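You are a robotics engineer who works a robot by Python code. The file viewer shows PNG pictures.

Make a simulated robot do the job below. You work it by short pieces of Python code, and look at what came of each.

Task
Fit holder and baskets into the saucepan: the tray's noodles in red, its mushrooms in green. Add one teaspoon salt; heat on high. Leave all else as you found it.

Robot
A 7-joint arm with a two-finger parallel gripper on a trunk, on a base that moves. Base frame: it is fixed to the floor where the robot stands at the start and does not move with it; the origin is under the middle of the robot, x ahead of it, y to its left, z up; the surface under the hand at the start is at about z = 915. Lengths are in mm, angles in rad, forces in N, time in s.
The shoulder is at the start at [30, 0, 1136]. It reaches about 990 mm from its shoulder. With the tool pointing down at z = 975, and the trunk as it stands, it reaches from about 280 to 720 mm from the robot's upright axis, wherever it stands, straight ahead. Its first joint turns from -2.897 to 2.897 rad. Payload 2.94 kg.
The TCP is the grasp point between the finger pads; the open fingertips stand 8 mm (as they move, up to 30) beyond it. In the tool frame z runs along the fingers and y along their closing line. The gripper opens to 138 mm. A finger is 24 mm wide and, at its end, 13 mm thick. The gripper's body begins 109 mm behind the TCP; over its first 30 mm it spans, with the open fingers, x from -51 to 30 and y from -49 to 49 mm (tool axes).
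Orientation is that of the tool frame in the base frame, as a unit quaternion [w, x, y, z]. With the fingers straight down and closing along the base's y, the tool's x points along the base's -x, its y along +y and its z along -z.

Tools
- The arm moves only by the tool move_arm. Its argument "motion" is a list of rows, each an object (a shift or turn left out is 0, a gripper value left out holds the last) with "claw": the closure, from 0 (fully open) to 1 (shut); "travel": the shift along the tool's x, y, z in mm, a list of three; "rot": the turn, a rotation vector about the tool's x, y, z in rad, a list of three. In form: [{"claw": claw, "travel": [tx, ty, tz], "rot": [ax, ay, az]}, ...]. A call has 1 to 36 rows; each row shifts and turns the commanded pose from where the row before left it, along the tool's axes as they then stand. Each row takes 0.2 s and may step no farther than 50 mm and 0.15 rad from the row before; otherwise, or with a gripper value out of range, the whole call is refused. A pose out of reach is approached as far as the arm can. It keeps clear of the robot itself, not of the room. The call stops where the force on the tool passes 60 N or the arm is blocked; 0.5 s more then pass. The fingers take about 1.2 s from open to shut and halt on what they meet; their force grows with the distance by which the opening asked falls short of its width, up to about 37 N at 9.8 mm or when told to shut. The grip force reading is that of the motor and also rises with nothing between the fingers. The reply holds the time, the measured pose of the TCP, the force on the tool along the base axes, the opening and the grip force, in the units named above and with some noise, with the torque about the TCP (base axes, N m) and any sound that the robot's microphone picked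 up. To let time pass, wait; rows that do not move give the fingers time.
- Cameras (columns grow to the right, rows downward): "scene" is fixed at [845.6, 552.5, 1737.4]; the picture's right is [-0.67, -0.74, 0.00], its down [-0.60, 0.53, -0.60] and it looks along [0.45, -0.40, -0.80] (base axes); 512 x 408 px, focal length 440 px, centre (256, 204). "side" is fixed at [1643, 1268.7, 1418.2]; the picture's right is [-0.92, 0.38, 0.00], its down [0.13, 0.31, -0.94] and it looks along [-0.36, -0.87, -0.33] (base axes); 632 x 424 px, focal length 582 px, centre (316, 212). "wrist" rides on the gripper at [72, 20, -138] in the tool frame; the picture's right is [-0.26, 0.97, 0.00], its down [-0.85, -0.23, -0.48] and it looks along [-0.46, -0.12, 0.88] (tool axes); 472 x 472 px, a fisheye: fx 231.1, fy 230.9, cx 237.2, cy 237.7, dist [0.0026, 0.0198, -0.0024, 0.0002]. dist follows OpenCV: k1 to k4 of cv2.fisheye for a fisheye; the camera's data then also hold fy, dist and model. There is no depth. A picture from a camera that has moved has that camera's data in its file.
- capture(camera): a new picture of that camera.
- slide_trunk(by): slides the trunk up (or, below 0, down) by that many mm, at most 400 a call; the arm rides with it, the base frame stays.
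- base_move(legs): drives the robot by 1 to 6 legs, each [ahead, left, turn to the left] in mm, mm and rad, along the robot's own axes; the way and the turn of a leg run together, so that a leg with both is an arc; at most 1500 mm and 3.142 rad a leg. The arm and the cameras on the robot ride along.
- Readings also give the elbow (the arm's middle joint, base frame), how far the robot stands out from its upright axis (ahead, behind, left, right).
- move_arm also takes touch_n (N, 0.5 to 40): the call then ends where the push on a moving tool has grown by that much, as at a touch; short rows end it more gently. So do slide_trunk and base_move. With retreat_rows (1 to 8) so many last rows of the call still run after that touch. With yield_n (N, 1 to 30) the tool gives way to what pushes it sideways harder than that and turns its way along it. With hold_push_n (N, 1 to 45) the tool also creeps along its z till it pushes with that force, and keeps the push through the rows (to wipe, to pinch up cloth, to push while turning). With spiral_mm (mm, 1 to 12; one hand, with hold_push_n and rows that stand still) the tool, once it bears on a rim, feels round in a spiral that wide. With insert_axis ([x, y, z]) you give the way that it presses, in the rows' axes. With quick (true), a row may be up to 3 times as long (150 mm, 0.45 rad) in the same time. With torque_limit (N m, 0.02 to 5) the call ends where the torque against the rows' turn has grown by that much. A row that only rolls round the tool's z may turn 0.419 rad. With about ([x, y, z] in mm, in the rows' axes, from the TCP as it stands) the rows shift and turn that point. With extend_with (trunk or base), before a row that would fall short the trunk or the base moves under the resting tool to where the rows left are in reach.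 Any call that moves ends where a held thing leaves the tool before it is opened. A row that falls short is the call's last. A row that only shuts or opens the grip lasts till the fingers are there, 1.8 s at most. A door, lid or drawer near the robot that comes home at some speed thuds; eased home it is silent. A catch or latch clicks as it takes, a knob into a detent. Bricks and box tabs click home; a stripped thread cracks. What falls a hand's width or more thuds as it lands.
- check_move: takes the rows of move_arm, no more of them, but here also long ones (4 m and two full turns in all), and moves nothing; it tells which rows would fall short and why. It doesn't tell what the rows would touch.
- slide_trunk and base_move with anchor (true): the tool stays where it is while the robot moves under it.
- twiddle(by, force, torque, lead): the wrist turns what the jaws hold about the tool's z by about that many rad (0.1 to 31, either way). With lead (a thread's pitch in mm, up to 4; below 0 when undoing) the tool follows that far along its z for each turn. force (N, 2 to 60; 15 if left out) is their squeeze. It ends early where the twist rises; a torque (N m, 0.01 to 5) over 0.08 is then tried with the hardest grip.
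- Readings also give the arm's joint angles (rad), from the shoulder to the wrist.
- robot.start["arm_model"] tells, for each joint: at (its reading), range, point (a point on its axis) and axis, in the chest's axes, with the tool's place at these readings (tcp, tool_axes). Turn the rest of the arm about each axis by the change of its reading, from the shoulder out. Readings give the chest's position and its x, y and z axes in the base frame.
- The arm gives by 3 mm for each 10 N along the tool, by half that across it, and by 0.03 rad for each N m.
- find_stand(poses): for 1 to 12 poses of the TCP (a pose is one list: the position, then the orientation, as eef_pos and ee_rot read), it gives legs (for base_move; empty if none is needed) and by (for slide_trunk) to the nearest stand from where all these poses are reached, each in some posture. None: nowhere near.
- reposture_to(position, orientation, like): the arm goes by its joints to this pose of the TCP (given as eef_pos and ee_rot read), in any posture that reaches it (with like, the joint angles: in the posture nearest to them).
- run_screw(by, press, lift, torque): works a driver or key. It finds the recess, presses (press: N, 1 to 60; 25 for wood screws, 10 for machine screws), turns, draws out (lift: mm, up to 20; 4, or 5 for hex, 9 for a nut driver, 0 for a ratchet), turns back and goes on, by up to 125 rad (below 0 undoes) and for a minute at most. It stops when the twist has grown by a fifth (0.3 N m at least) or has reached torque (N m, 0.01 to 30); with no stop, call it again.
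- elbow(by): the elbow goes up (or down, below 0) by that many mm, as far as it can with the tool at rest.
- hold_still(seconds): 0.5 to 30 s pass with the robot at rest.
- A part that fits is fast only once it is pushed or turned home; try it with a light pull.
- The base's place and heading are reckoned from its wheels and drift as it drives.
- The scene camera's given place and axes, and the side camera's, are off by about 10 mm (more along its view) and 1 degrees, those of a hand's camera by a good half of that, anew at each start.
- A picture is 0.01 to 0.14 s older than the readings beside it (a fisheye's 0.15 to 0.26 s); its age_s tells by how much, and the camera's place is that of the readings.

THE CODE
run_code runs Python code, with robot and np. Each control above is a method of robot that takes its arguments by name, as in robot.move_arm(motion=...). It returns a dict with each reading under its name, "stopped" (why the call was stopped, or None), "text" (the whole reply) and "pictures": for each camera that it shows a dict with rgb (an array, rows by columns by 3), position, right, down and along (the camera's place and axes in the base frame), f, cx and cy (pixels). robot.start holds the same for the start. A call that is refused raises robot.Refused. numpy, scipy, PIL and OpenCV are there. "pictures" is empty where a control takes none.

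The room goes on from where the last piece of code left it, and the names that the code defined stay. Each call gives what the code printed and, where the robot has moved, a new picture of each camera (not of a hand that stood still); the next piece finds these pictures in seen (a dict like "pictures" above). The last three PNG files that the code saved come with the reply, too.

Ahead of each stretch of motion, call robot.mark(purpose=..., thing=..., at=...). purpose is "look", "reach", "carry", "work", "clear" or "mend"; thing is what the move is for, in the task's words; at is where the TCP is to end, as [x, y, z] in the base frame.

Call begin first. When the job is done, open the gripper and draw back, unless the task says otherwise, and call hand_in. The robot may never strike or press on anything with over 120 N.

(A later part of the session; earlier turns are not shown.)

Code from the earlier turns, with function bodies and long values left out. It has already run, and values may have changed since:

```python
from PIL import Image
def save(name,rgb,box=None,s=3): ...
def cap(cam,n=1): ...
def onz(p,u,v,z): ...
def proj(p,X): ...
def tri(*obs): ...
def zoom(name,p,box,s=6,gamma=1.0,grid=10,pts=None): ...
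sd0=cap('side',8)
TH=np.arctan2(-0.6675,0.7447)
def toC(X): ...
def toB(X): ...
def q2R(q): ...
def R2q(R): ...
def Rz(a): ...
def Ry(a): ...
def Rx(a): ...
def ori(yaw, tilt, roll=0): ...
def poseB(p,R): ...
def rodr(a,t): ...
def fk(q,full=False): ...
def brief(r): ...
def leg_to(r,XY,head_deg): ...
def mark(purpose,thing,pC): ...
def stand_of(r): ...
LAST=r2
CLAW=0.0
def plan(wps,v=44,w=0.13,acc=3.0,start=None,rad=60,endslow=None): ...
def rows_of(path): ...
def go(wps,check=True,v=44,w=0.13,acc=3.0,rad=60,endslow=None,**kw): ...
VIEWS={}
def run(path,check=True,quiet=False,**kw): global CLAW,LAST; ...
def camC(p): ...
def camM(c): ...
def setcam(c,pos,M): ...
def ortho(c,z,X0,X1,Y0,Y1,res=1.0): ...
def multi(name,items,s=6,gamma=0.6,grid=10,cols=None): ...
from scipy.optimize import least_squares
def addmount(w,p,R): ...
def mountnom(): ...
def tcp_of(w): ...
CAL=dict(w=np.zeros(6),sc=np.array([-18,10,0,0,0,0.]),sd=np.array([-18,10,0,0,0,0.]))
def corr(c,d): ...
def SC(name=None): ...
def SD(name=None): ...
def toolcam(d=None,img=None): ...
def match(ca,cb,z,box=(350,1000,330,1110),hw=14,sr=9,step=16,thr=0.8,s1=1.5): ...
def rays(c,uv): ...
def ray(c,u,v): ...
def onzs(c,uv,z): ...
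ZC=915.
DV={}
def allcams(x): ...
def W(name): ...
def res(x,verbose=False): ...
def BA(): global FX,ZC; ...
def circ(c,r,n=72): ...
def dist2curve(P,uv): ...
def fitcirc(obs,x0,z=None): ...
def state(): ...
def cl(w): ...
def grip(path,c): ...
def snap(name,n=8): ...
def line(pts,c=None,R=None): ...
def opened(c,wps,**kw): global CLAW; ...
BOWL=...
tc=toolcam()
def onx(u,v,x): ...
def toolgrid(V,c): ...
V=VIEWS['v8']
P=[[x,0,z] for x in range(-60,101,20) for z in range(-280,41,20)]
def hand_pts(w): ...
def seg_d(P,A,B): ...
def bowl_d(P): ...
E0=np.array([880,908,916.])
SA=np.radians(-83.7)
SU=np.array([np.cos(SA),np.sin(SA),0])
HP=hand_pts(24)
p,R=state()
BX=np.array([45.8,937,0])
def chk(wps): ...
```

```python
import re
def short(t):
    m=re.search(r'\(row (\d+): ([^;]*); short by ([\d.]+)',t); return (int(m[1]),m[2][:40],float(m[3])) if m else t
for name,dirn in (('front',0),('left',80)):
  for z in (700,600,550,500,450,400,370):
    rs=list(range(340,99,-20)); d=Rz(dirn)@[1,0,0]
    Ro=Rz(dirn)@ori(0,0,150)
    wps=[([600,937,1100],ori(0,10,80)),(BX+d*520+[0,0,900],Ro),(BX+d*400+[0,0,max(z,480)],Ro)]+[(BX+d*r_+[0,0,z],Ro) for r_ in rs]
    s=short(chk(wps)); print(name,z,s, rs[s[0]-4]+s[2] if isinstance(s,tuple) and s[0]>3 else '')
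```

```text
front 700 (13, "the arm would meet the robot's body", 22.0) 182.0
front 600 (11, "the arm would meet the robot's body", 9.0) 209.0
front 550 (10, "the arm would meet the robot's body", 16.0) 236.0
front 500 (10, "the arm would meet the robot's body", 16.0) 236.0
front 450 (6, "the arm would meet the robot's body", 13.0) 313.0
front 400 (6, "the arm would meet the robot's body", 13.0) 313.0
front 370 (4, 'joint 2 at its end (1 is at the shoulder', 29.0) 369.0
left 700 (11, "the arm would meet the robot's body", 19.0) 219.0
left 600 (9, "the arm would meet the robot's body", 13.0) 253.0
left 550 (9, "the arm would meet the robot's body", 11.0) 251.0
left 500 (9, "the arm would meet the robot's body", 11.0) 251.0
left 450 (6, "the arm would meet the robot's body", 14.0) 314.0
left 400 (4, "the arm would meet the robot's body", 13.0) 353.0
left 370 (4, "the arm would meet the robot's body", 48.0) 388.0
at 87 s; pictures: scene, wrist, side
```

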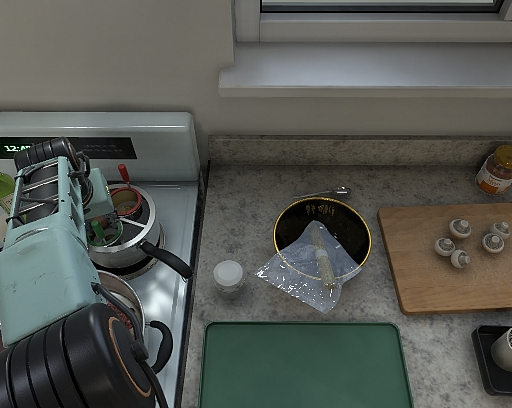

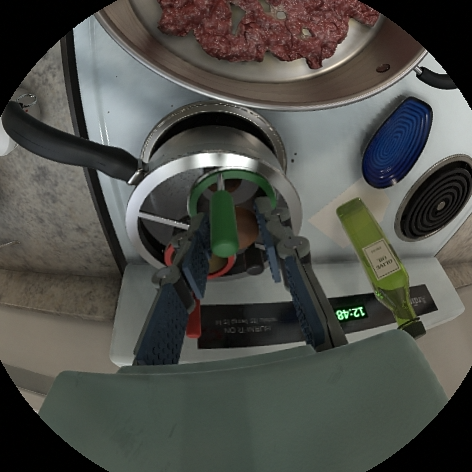

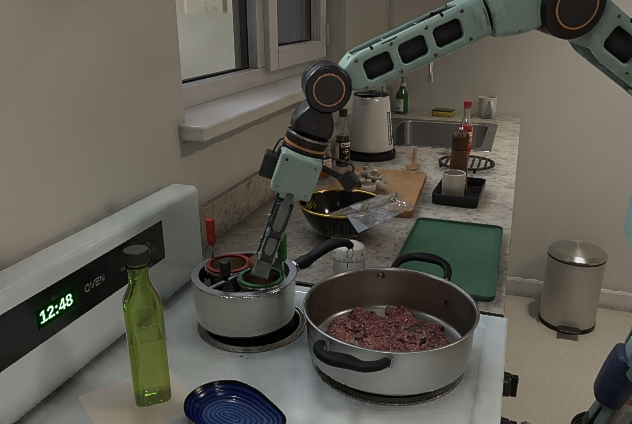

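```python
p,R=state()
Rg=ori(-60,40)
mark('reach','teaspoon',[880,875,945])
run(opened(cl(50),[(p+[0,0,55],R,None),(p+[0,0,115],R,None),((790,1030,1150),ori(-50,38),cl(30)),((838,935,1035),Rg,cl(26))],rad=45,endslow=4))
V=snap('v21',16); zoom('a.png',W('v21'),(170,100,310,240),9,0.7)
zoom('b.png',SC('v21'),(60,155,180,270),8,0.7)
```

```text
20 rows
t 91.4 stopped None | tcpC [ 840.4  936.1 1033.5] z [0.324, -0.55, -0.77] y [0.862, 0.506, 0.001]
  F [ 0.6 -0.4  0.1] M [-0.02, 0.01, 0.02] w 27.3 gf 0.0 q [-0.408, 1.278, -0.738, 0.681, 0.042, 1.056, 1.285]
  baseC [ 45.8 937. ] head 1.7 chestz 1215.8 elbowC [ 404.  1066.1 1296.2] out [830.0, 283.0, 283.0, 283.0]
  >> joints allow a turn about the tool's z of: [1.92, -4.538]
at 91 s; pictures: scene, wrist, side, a.png, b.png
```

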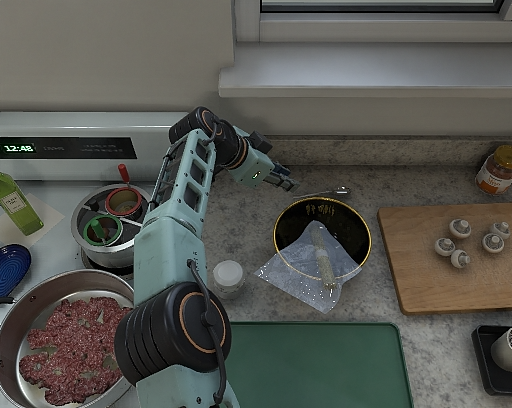

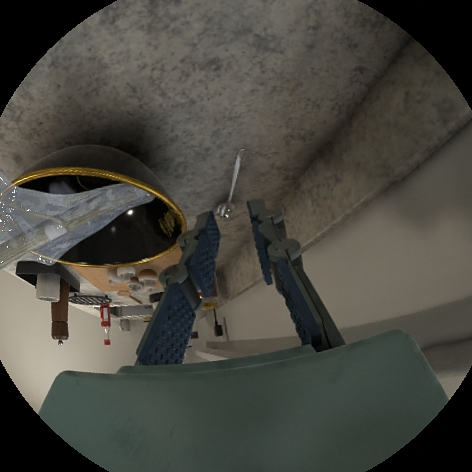

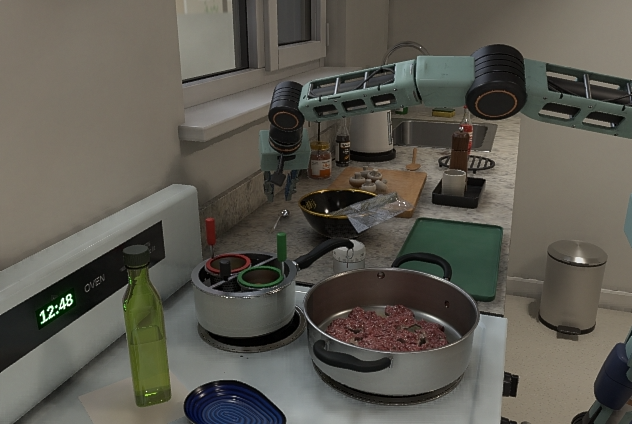

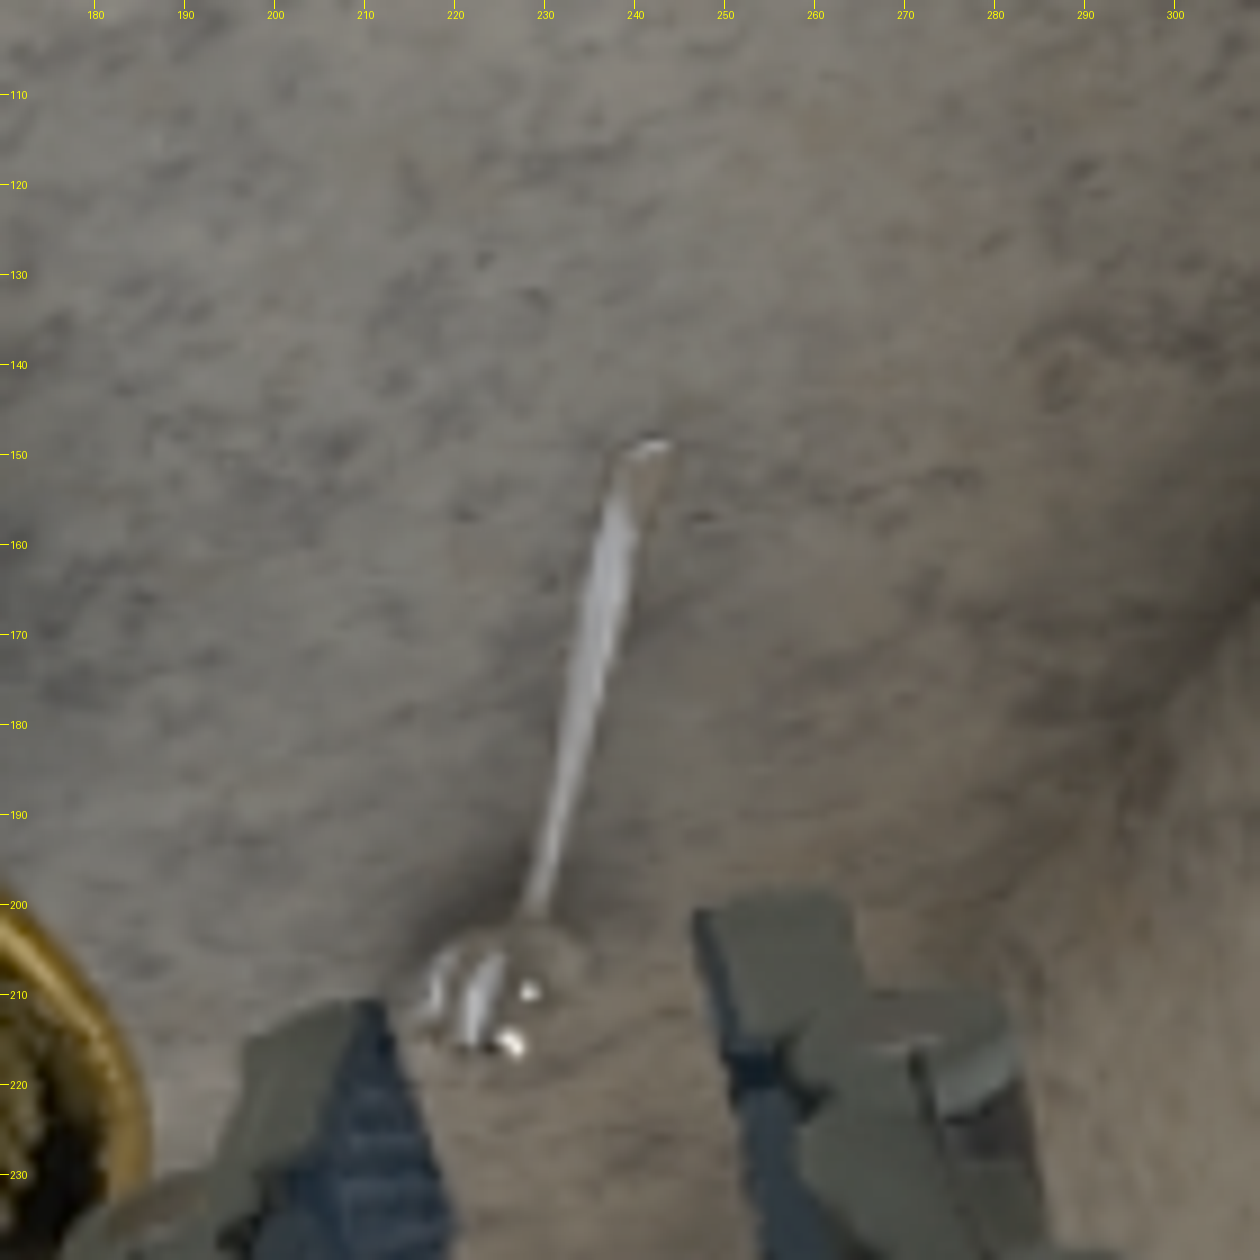

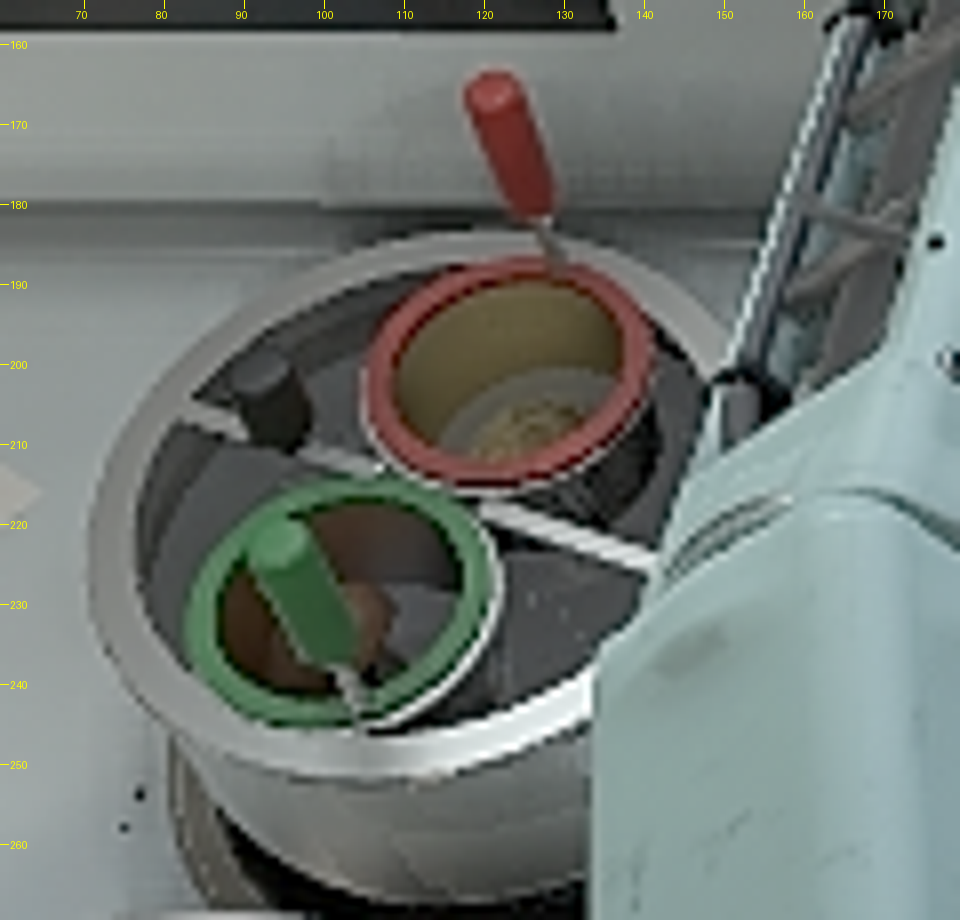

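```python
def register(name,box=(600,985,640,1110),ref=None,sig=(1.0,3.0),sr=9,thr=0.72):
    ref=ref or SC(); DV[name]=np.zeros(6)
    for it in range(2):
        m=match(ref,W(name),ZC,box=box,step=10,thr=thr,sr=sr)
        d=m[:,6:]-np.median(m[:,6:],0); m=m[np.linalg.norm(d,axis=1)<3.5]
        if it==0: print(name,len(m),'shift',m[:,6:].mean(0))
        X=onzs(ref,m[:,:2],ZC); raw=camC(VIEWS[name]['w'])
        f=lambda d:np.r_[((proj(corr(raw,CAL['w']+d),X)-m[:,2:4])/0.3).ravel()*np.sqrt(min(1,40/len(m))),d/np.repeat(sig,3)]
        s=least_squares(f,DV[name],loss='soft_l1'); DV[name]=s.x
    print(' DV',s.x,'n',len(m),'res',np.median(np.abs(s.fun[:-6])).round(2))
register('v21')
w=W('v21'); print(w['position'])
print('end',tri((SC(),292.3,196),(w,241.5,148.7)))
print('neck',tri((SC(),332.8,190.6),(w,228.7,202)))
print('tip',tri((SC(),350.7,190),(w,222.5,217)))
for uv in [(241.5,148.7),(238,160),(236,170),(233.8,180),(231.7,190),(228.7,202)]:
    print(uv,[onz(w,*uv,z)[:2].round(1).tolist() for z in (917,921,925,929)])
for a,b_ in [((235.2,160),(240.5,161)),((233.8,170),(238.3,171)),((232,180),(235.8,181)),((230.3,190),(233,191)),((215,211.5),(235,207))]:
    print('width',(onz(w,*a,922)-onz(w,*b_,922)))
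o=np.hstack([ortho(c,926,850,930,750,930,0.2) for c in (w,)]); o2=ortho(SC('v19'),926,850,930,750,930,0.2); o3=ortho(SD(),926,850,930,750,930,0.2)
Image.fromarray((255*(np.vstack([o,o2,o3])/255.)**0.7).astype(np.uint8)).save('a.png')
```

```text
v21 140 shift [1.5 2.7]
 DV [-1.6 -0.2  1.2 -7.  -1.8 -2.2] n 136 res 0.14
[ 784.9 1070.6 1096.4]
end (array([878.3, 908.5, 918.4]), [0.7, 0.7])
neck (array([890.8, 813.5, 926.3]), [0.2, 0.2])
tip (array([893.3, 771.4, 926.7]), [0.2, 0.2])
(241.5, 148.7) [[878.3, 907.8], [876.2, 911.5], [874.1, 915.1], [872.0, 918.7]]
(238, 160) [[880.5, 889.4], [878.3, 893.4], [876.2, 897.5], [874.1, 901.5]]
(236, 170) [[883.9, 871.6], [881.7, 876.0], [879.5, 880.4], [877.3, 884.9]]
(233.8, 180) [[887.5, 851.9], [885.2, 856.7], [882.9, 861.6], [880.6, 866.5]]
(231.7, 190) [[891.5, 829.9], [889.2, 835.3], [886.8, 840.6], [884.4, 846.0]]
(228.7, 202) [[896.3, 799.8], [893.8, 805.8], [891.4, 811.8], [888.9, 817.9]]
width [-6.7  0.8  0. ]
width [-6.1  1.1  0. ]
width [-5.6  1.5  0. ]
width [-4.5  2.   0. ]
width [-27.8 -13.8   0. ]
at 91 s; pictures: a.png
```

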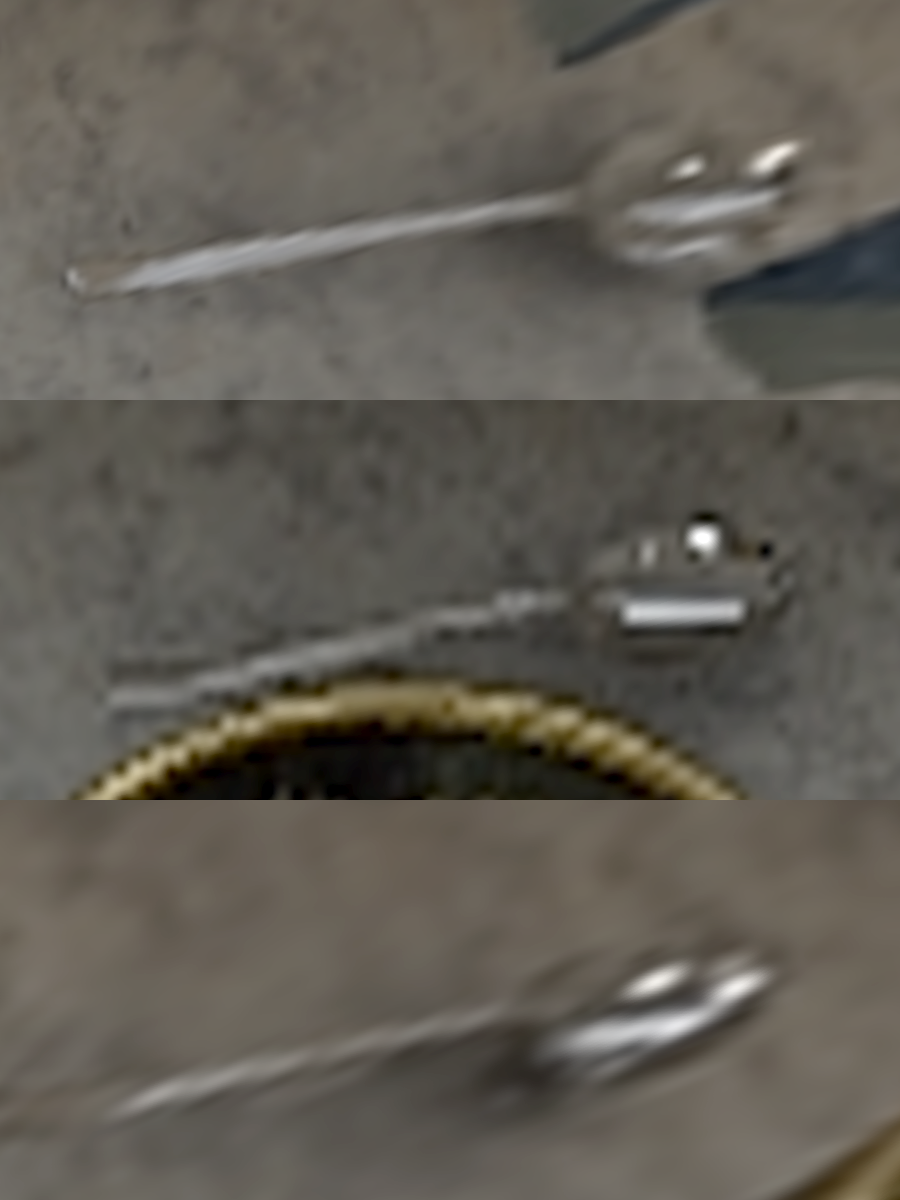

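```python
def onplane(c,u,v,ax,val):
    o,d=ray(c,u,v); return o+d*(val-o[ax])/d[ax]
w=W('v12'); print(w['position'])
for uv in [(280,103),(264,93),(254,86),(250,83.5),(157,119.5),(173,104.5),(181.5,96)]: print(uv,onplane(w,*uv,0,354))
print('oven low corner',tri((w,281,75.5),(W('v2'),323,113.5),(W('v3'),291,79)))
print('oven low corner',onplane(w,281,75.5,1,1125),onplane(W('v2'),323,113.5,1,1125),onplane(W('v3'),291,79,1,1125))
print('oven door top',onplane(w,374,103,1,1125),onplane(W('v2'),415,110,1,1125))
print('oven drawer handle',tri((w,339,71),(W('v2'),369,102),(W('v3'),335,80),(W('v4'),302,57)))
multi('a.png',[(w,(240,55,472,135)),(W('v2'),(280,70,472,135)),(W('v3'),(240,55,472,150))],6,0.7,cols=1)
```

```text
[ 285.5  848.8 1182.9]
(280, 103) [354.  941.3 796.7]
(264, 93) [354.  939.1 659.2]
(254, 86) [354.  941.  486.4]
(250, 83.5) [354.  941.1 392.2]
(157, 119.5) [354.  743.7 818.2]
(173, 104.5) [354.  744.6 678.7]
(181.5, 96) [354.  741.8 536. ]
oven low corner (array([ 353.2, 1150.7,   36.4]), [19.6, 9.8, 29.2])
oven low corner [ 348.8 1125.    60. ] [ 349.4 1125.    77.5] [ 356.6 1125.   225.4]
oven door top [ 346.2 1125.   792.7] [ 341.2 1125.   798.2]
oven drawer handle (array([ 310.7, 1338.8,  214. ]), [2.4, 1.6, 3.1, 5.6])
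at 91 s; pictures: a.png
```

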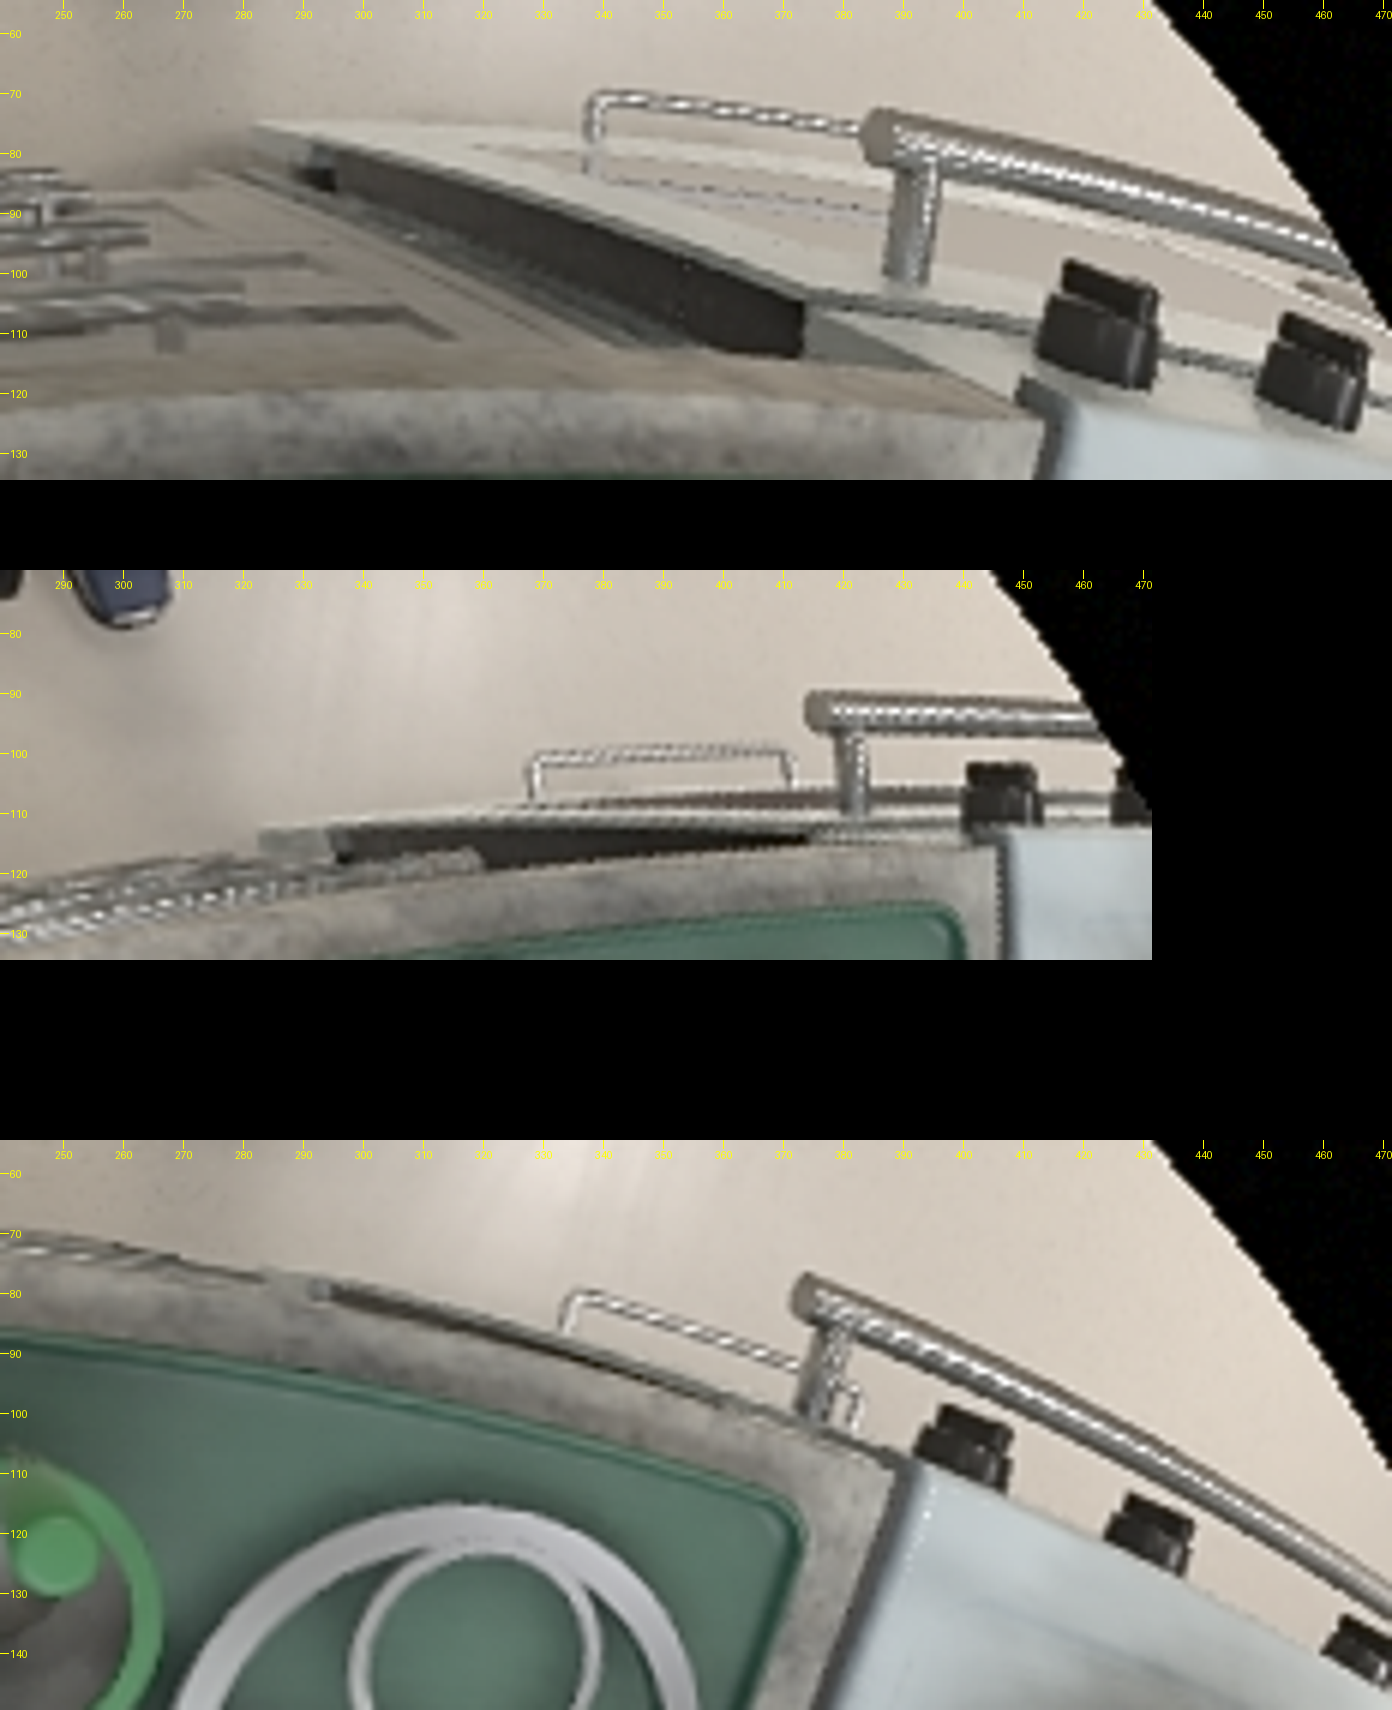

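```python
lg=leg_to(LAST,(66,1012),np.degrees(LAST['robot x, y, heading'][2]-TH)); lg[2]=0.0; print(lg)
r=robot.base_move(legs=[lg],anchor=True); LAST=r; brief(r)
V=snap('v22',12); register('v22',sig=(3,4))
print(W('v22')['position']-corr(camC(V['w']),CAL['w'])['position'],W('v21')['position']-corr(camC(VIEWS['v21']['w']),CAL['w'])['position'])
b=LAST['robot x, y, heading']; SH=toC([b[0]+30*np.cos(b[2]),b[1]+30*np.sin(b[2]),LAST['chest position'][2]])
E0=np.array([878.3+1.5,908.5+2.5,915.5]); SA=np.radians(-83); SU=np.array([np.cos(SA),np.sin(SA),0]); HP=hand_pts(22)
p,R=state()
for s in (48,):
  for t in (28,32,36,40,44):
    out=[]
    for ph in (-52,-56,-60,-64):
        R_=ori(ph,t); corner=E0+s*SU; p_=corner-R_@np.array([12,0,28]); wr=p_-272*R_[:,2]
        out.append('%d: cl %3.0f d %3.0f %s'%(ph,bowl_d(p_+HP@R_.T).min(),np.linalg.norm(wr-SH),'ok' if 'every' in chk([(p_,R_)]) else 'NO'))
    print('s',s,'t',t,' | '.join(out))
```

```text
[22.453563236502184, 74.3471216607181, 0.0]
t 93.6 stopped None | tcpC [ 840.6  936.1 1032.3] z [0.319, -0.554, -0.769] y [0.866, 0.501, -0.001]
  F [ 0.9  1.1 -0.7] M [-0.02, 0.02, 0.0] w 27.3 gf 0.0 q [-0.396, 1.166, -0.738, 0.963, 0.03, 0.853, 1.206]
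  baseC [  70.  1008.1] head 1.5 chestz 1215.5 elbowC [ 418.1 1132.7 1335.8] out [807.0, 283.0, 283.0, 283.0]
v22 107 shift [1.2 1.6]
 DV [-1.3  0.3  0.2 -4.4 -0.6 -1.1] n 107 res 0.15
[-1.2 -0.7 -0.1] [-1.1 -1.4 -0.9]
s 48 t 28 -52: cl  14 d 707 ok | -56: cl  16 d 714 NO | -60: cl  18 d 722 NO | -64: cl  21 d 730 NO
s 48 t 32 -52: cl  11 d 696 ok | -56: cl  13 d 704 ok | -60: cl  16 d 713 ok | -64: cl  19 d 722 NO
s 48 t 36 -52: cl   7 d 685 ok | -56: cl  10 d 694 ok | -60: cl  14 d 704 ok | -64: cl  18 d 714 NO
s 48 t 40 -52: cl   5 d 676 ok | -56: cl   9 d 686 ok | -60: cl  13 d 697 ok | -64: cl  15 d 708 ok
s 48 t 44 -52: cl   2 d 667 ok | -56: cl   6 d 679 ok | -60: cl   6 d 691 ok | -64: cl  11 d 703 ok
at 94 s; pictures: scene, wrist, side
```

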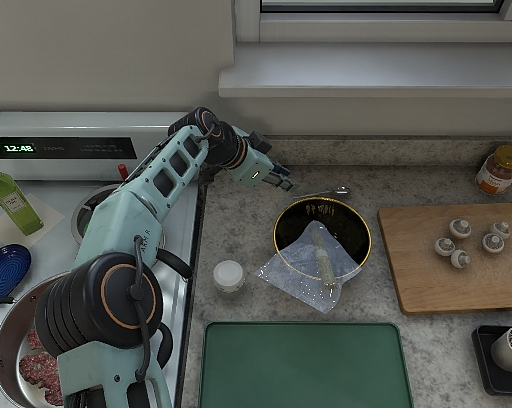

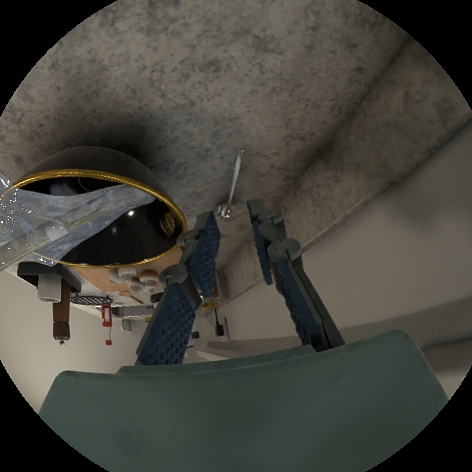

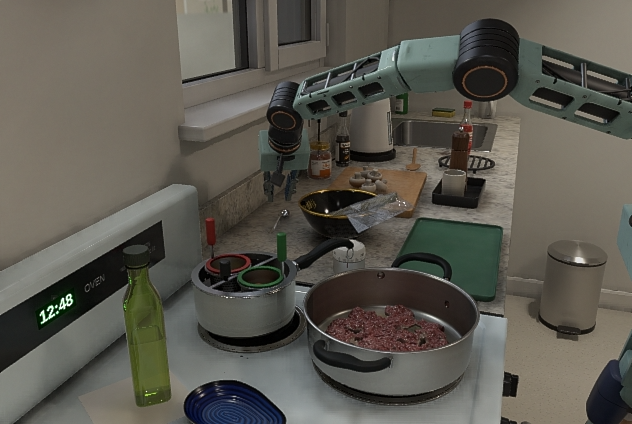

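```python
Rg=ori(-62,40); corner=E0+48*SU; pg=corner-Rg@np.array([12,0,28.7]); print(pg)
path=plan([(pg+[-3,14,55],Rg,cl(22)),(pg+[0,0,12],Rg,cl(22))],v=25,endslow=4)
print([round(bowl_d(a+HP@b_.T).min()) for a,b_,_ in path])
mark('reach','teaspoon',pg)
run(path)
V=snap('v23',16); DV['v23']=np.zeros(6)
zoom('a.png',W('v23'),(165,130,305,270),9,0.7,pts=proj(W('v23'),np.array([E0+s*SU+[0,0,np.interp(s,[0,50,96],[2.5,7,11])] for s in range(0,140,12)])))
zoom('b.png',SD('v23'),(240,120,340,245),9,0.7)
```

```text
[881.3 871.5 945.2]
[20, 20, 20, 21, 22, 22, 19, 17, 17]
8 rows
t 95.7 stopped None | tcpC [881.6 870.4 956.9] z [0.305, -0.564, -0.768] y [0.882, 0.472, 0.004]
  F [ 1.  -0.1 -0.1] M [0.01, 0.01, 0.0] w 24.2 gf 0.0 q [-0.157, 1.443, -0.705, 0.531, 0.054, 0.944, 1.23]
  baseC [  69.9 1008.1] head 1.5 chestz 1215.5 elbowC [ 456.7 1057.7 1234.2] out [844.0, 283.0, 283.0, 283.0]
  >> joints allow a turn about the tool's z of: [1.92, -4.363]
at 96 s; pictures: scene, wrist, side, a.png, b.png
```

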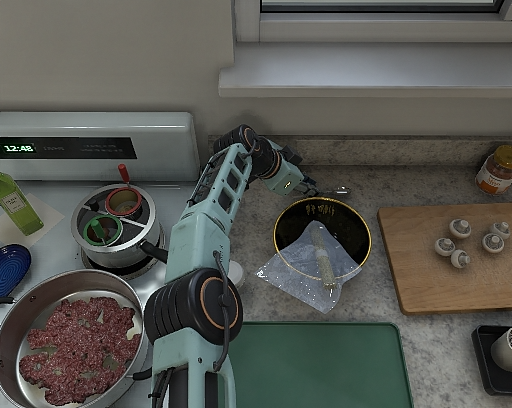

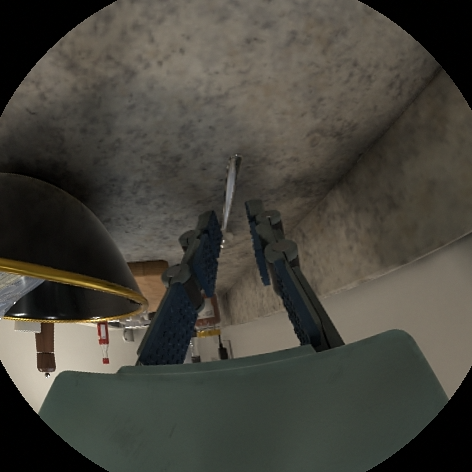

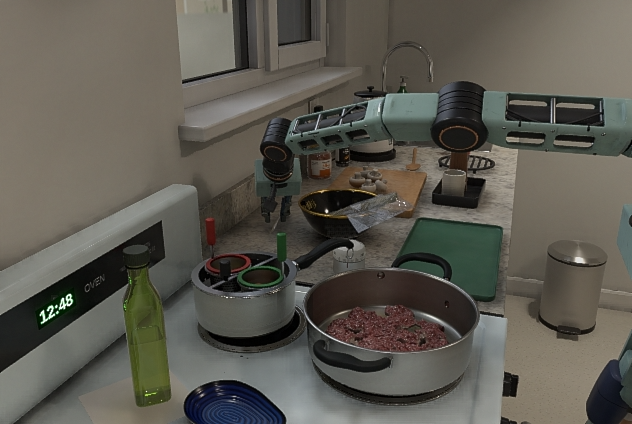

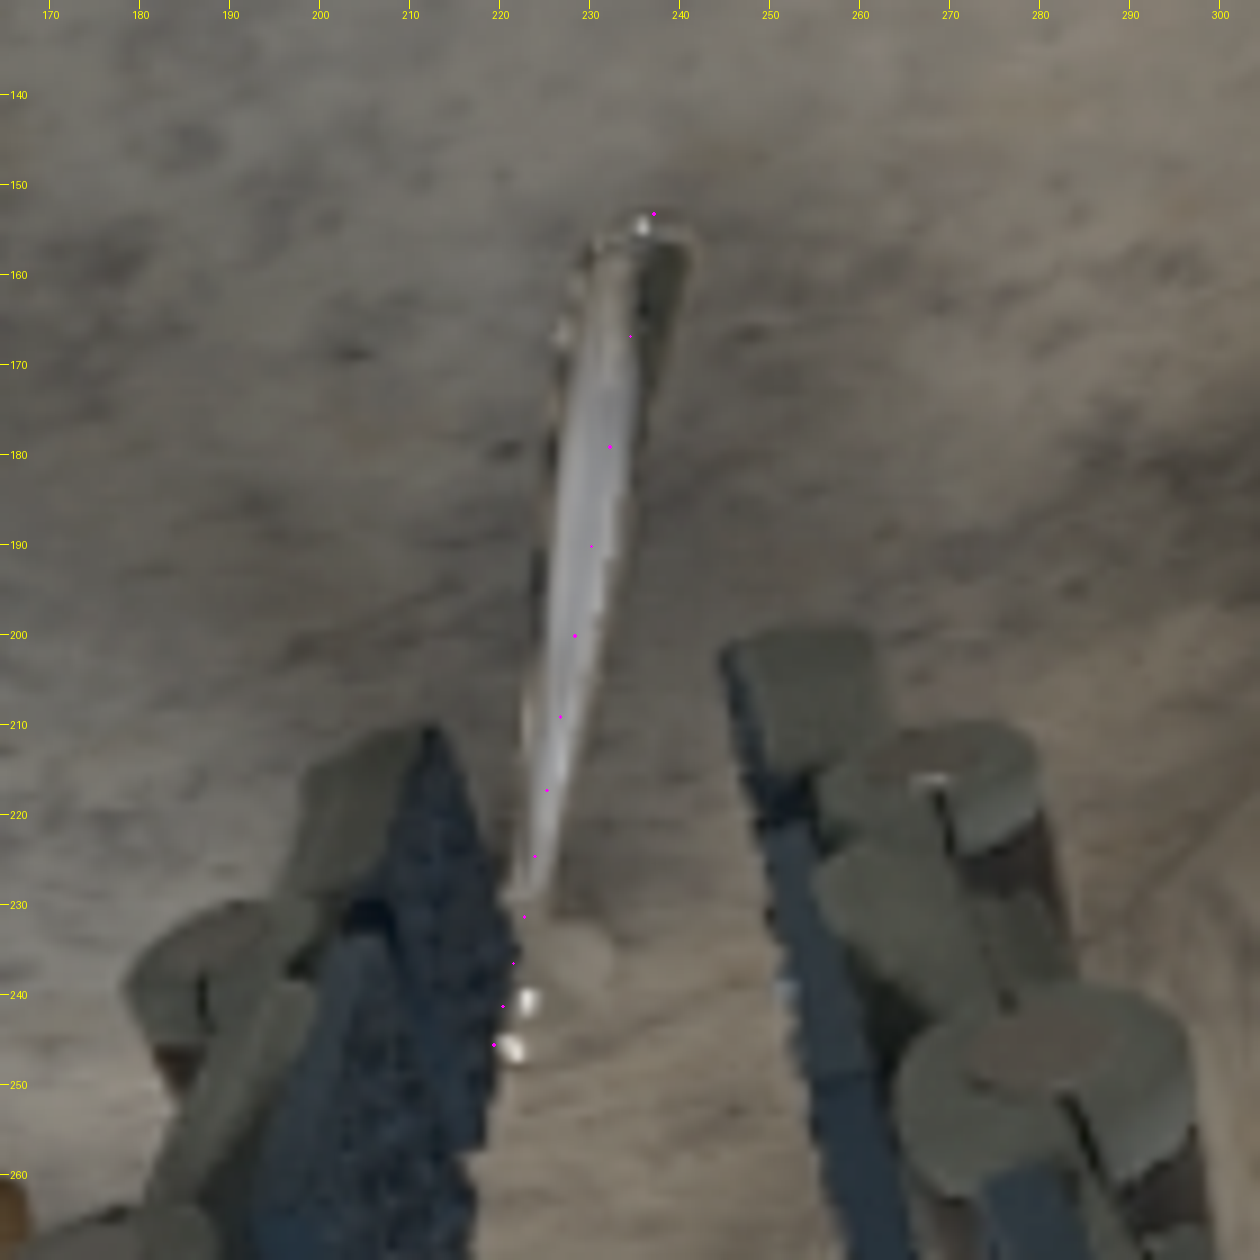

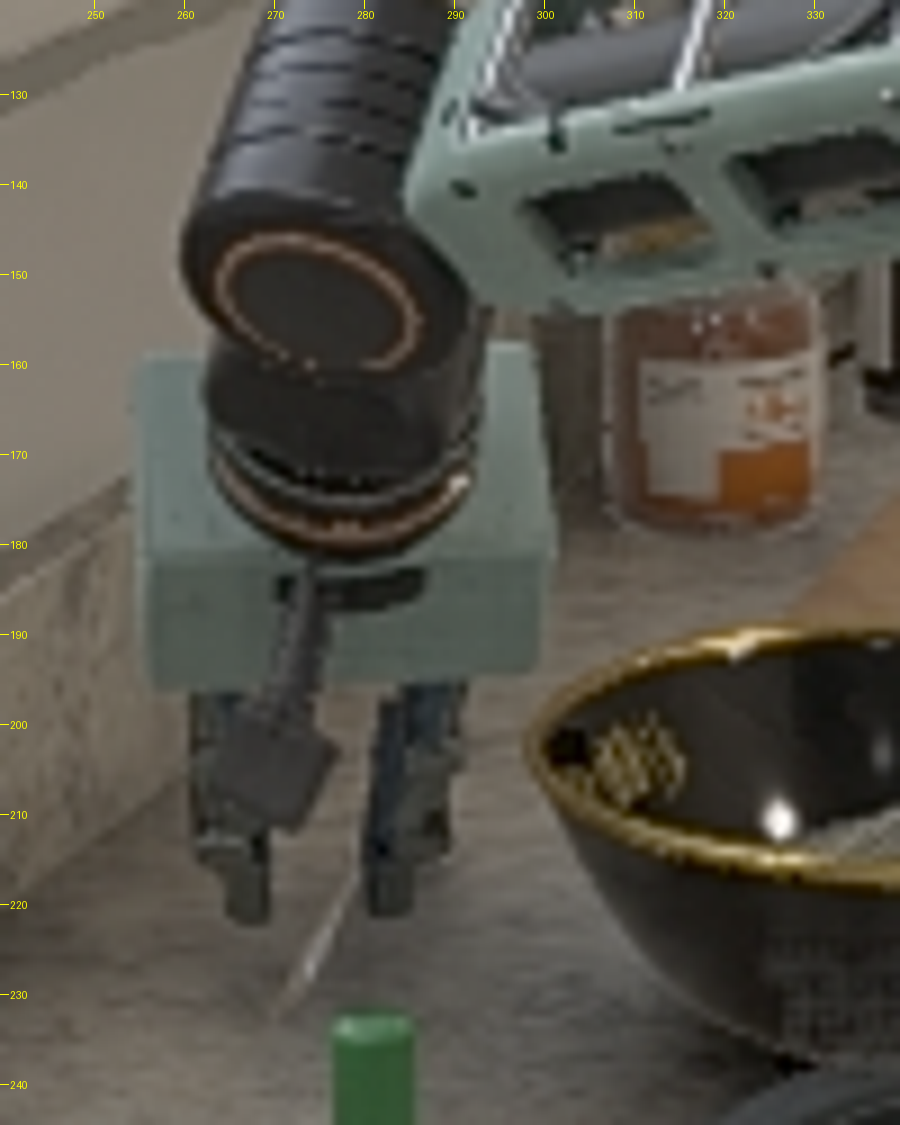

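```python
r=run(line([(-0.5,0,-z) for z in (4,7.5,9.5,11,12.3,13.6,15,16.5)]),touch_n=3)
V=snap('v24',8); print('corner',V['p']+V['R']@[12,0,28.7])
zoom('a.png',W('v24'),(165,130,305,270),7,0.7)
```

```text
8 rows
t 97.9 stopped stopped in row 8: the force on the tool changed by as much as was asked; the commanded pose now lies on the row's line, as far along as the tool got | tcpC [881.  870.9 945.4] z [0.305, -0.567, -0.765] y [0.883, 0.47, 0.004]
  F [-0.2  0.4  0.3] M [-0.05, 0.04, 0.01] w 21.0 gf 0.0 q [-0.154, 1.468, -0.707, 0.513, 0.051, 0.941, 1.243]
  baseC [  69.9 1008.1] head 1.5 chestz 1215.5 elbowC [ 456.2 1056.9 1227.6] out [843.0, 283.0, 283.0, 283.0]
  >> joints allow a turn about the tool's z of: [1.92, -4.363]
  >> stopped in row 8: the force on the tool changed by as much as was asked; the commanded pose now lies on the row's line, as far along as the tool got
corner [885.8 863.1 916. ]
at 98 s; pictures: scene, wrist, side, a.png
```

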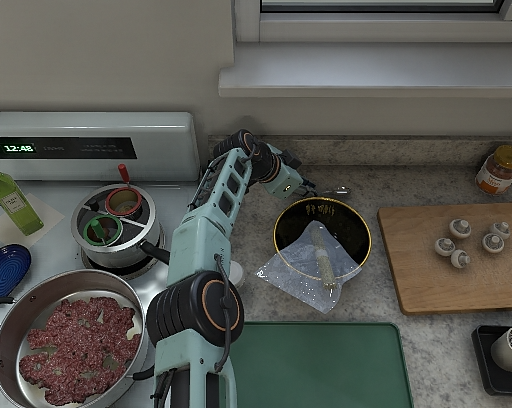

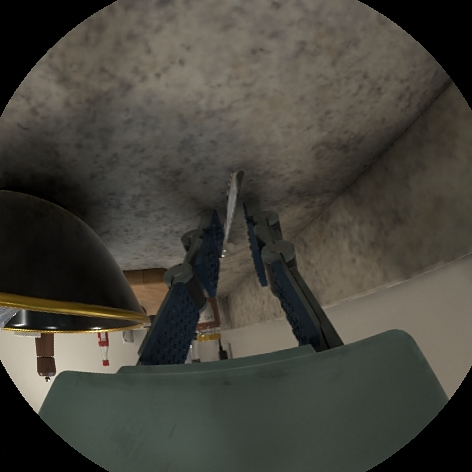

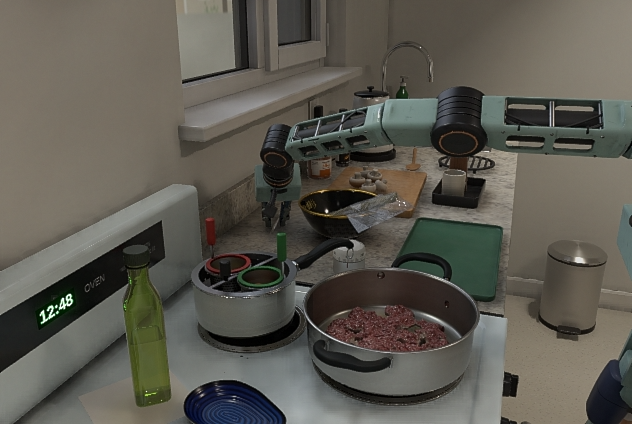

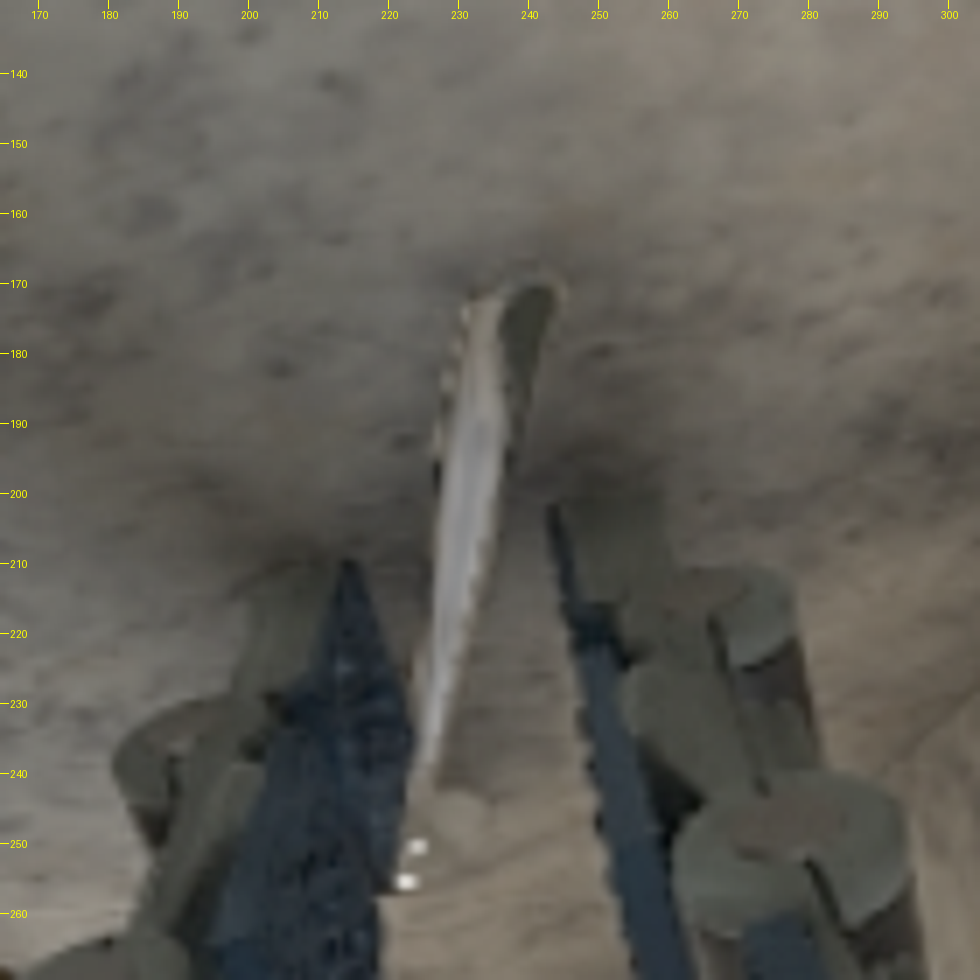

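```python
p,R=state()
path=[(p,R,CLAW),(p+[0,0,-0.5],R,cl(16.5)),(p+[0,0,-1.0],R,cl(12.5)),(p+[0,0,-1.5],R,cl(8)),(p+[0,0,-1.5],R,1.0)]
run(path)
V=snap('v25',12); print('corner',V['p']+V['R']@[12,0,26.9])
zoom('a.png',W('v25'),(165,130,305,270),8,0.6)
zoom('b.png',SC('v25'),(280,160,370,220),14,0.7)
```

```text
4 rows
t 104.1 stopped None | tcpC [880.8 872.  944.1] z [0.305, -0.565, -0.766] y [0.882, 0.472, 0.002]
  F [ 0.2 -0.4  1.3] M [-0.02, -0.03, 0.01] w 7.4 gf 18.3 q [-0.155, 1.468, -0.707, 0.518, 0.051, 0.937, 1.246]
  baseC [  69.9 1008.1] head 1.5 chestz 1215.6 elbowC [ 454.5 1058.7 1225. ] out [835.0, 283.0, 283.0, 283.0]
  >> joints allow a turn about the tool's z of: [1.92, -4.363]
corner [885.2 864.6 915.8]
at 104 s; pictures: scene, wrist, side, a.png, b.png
```

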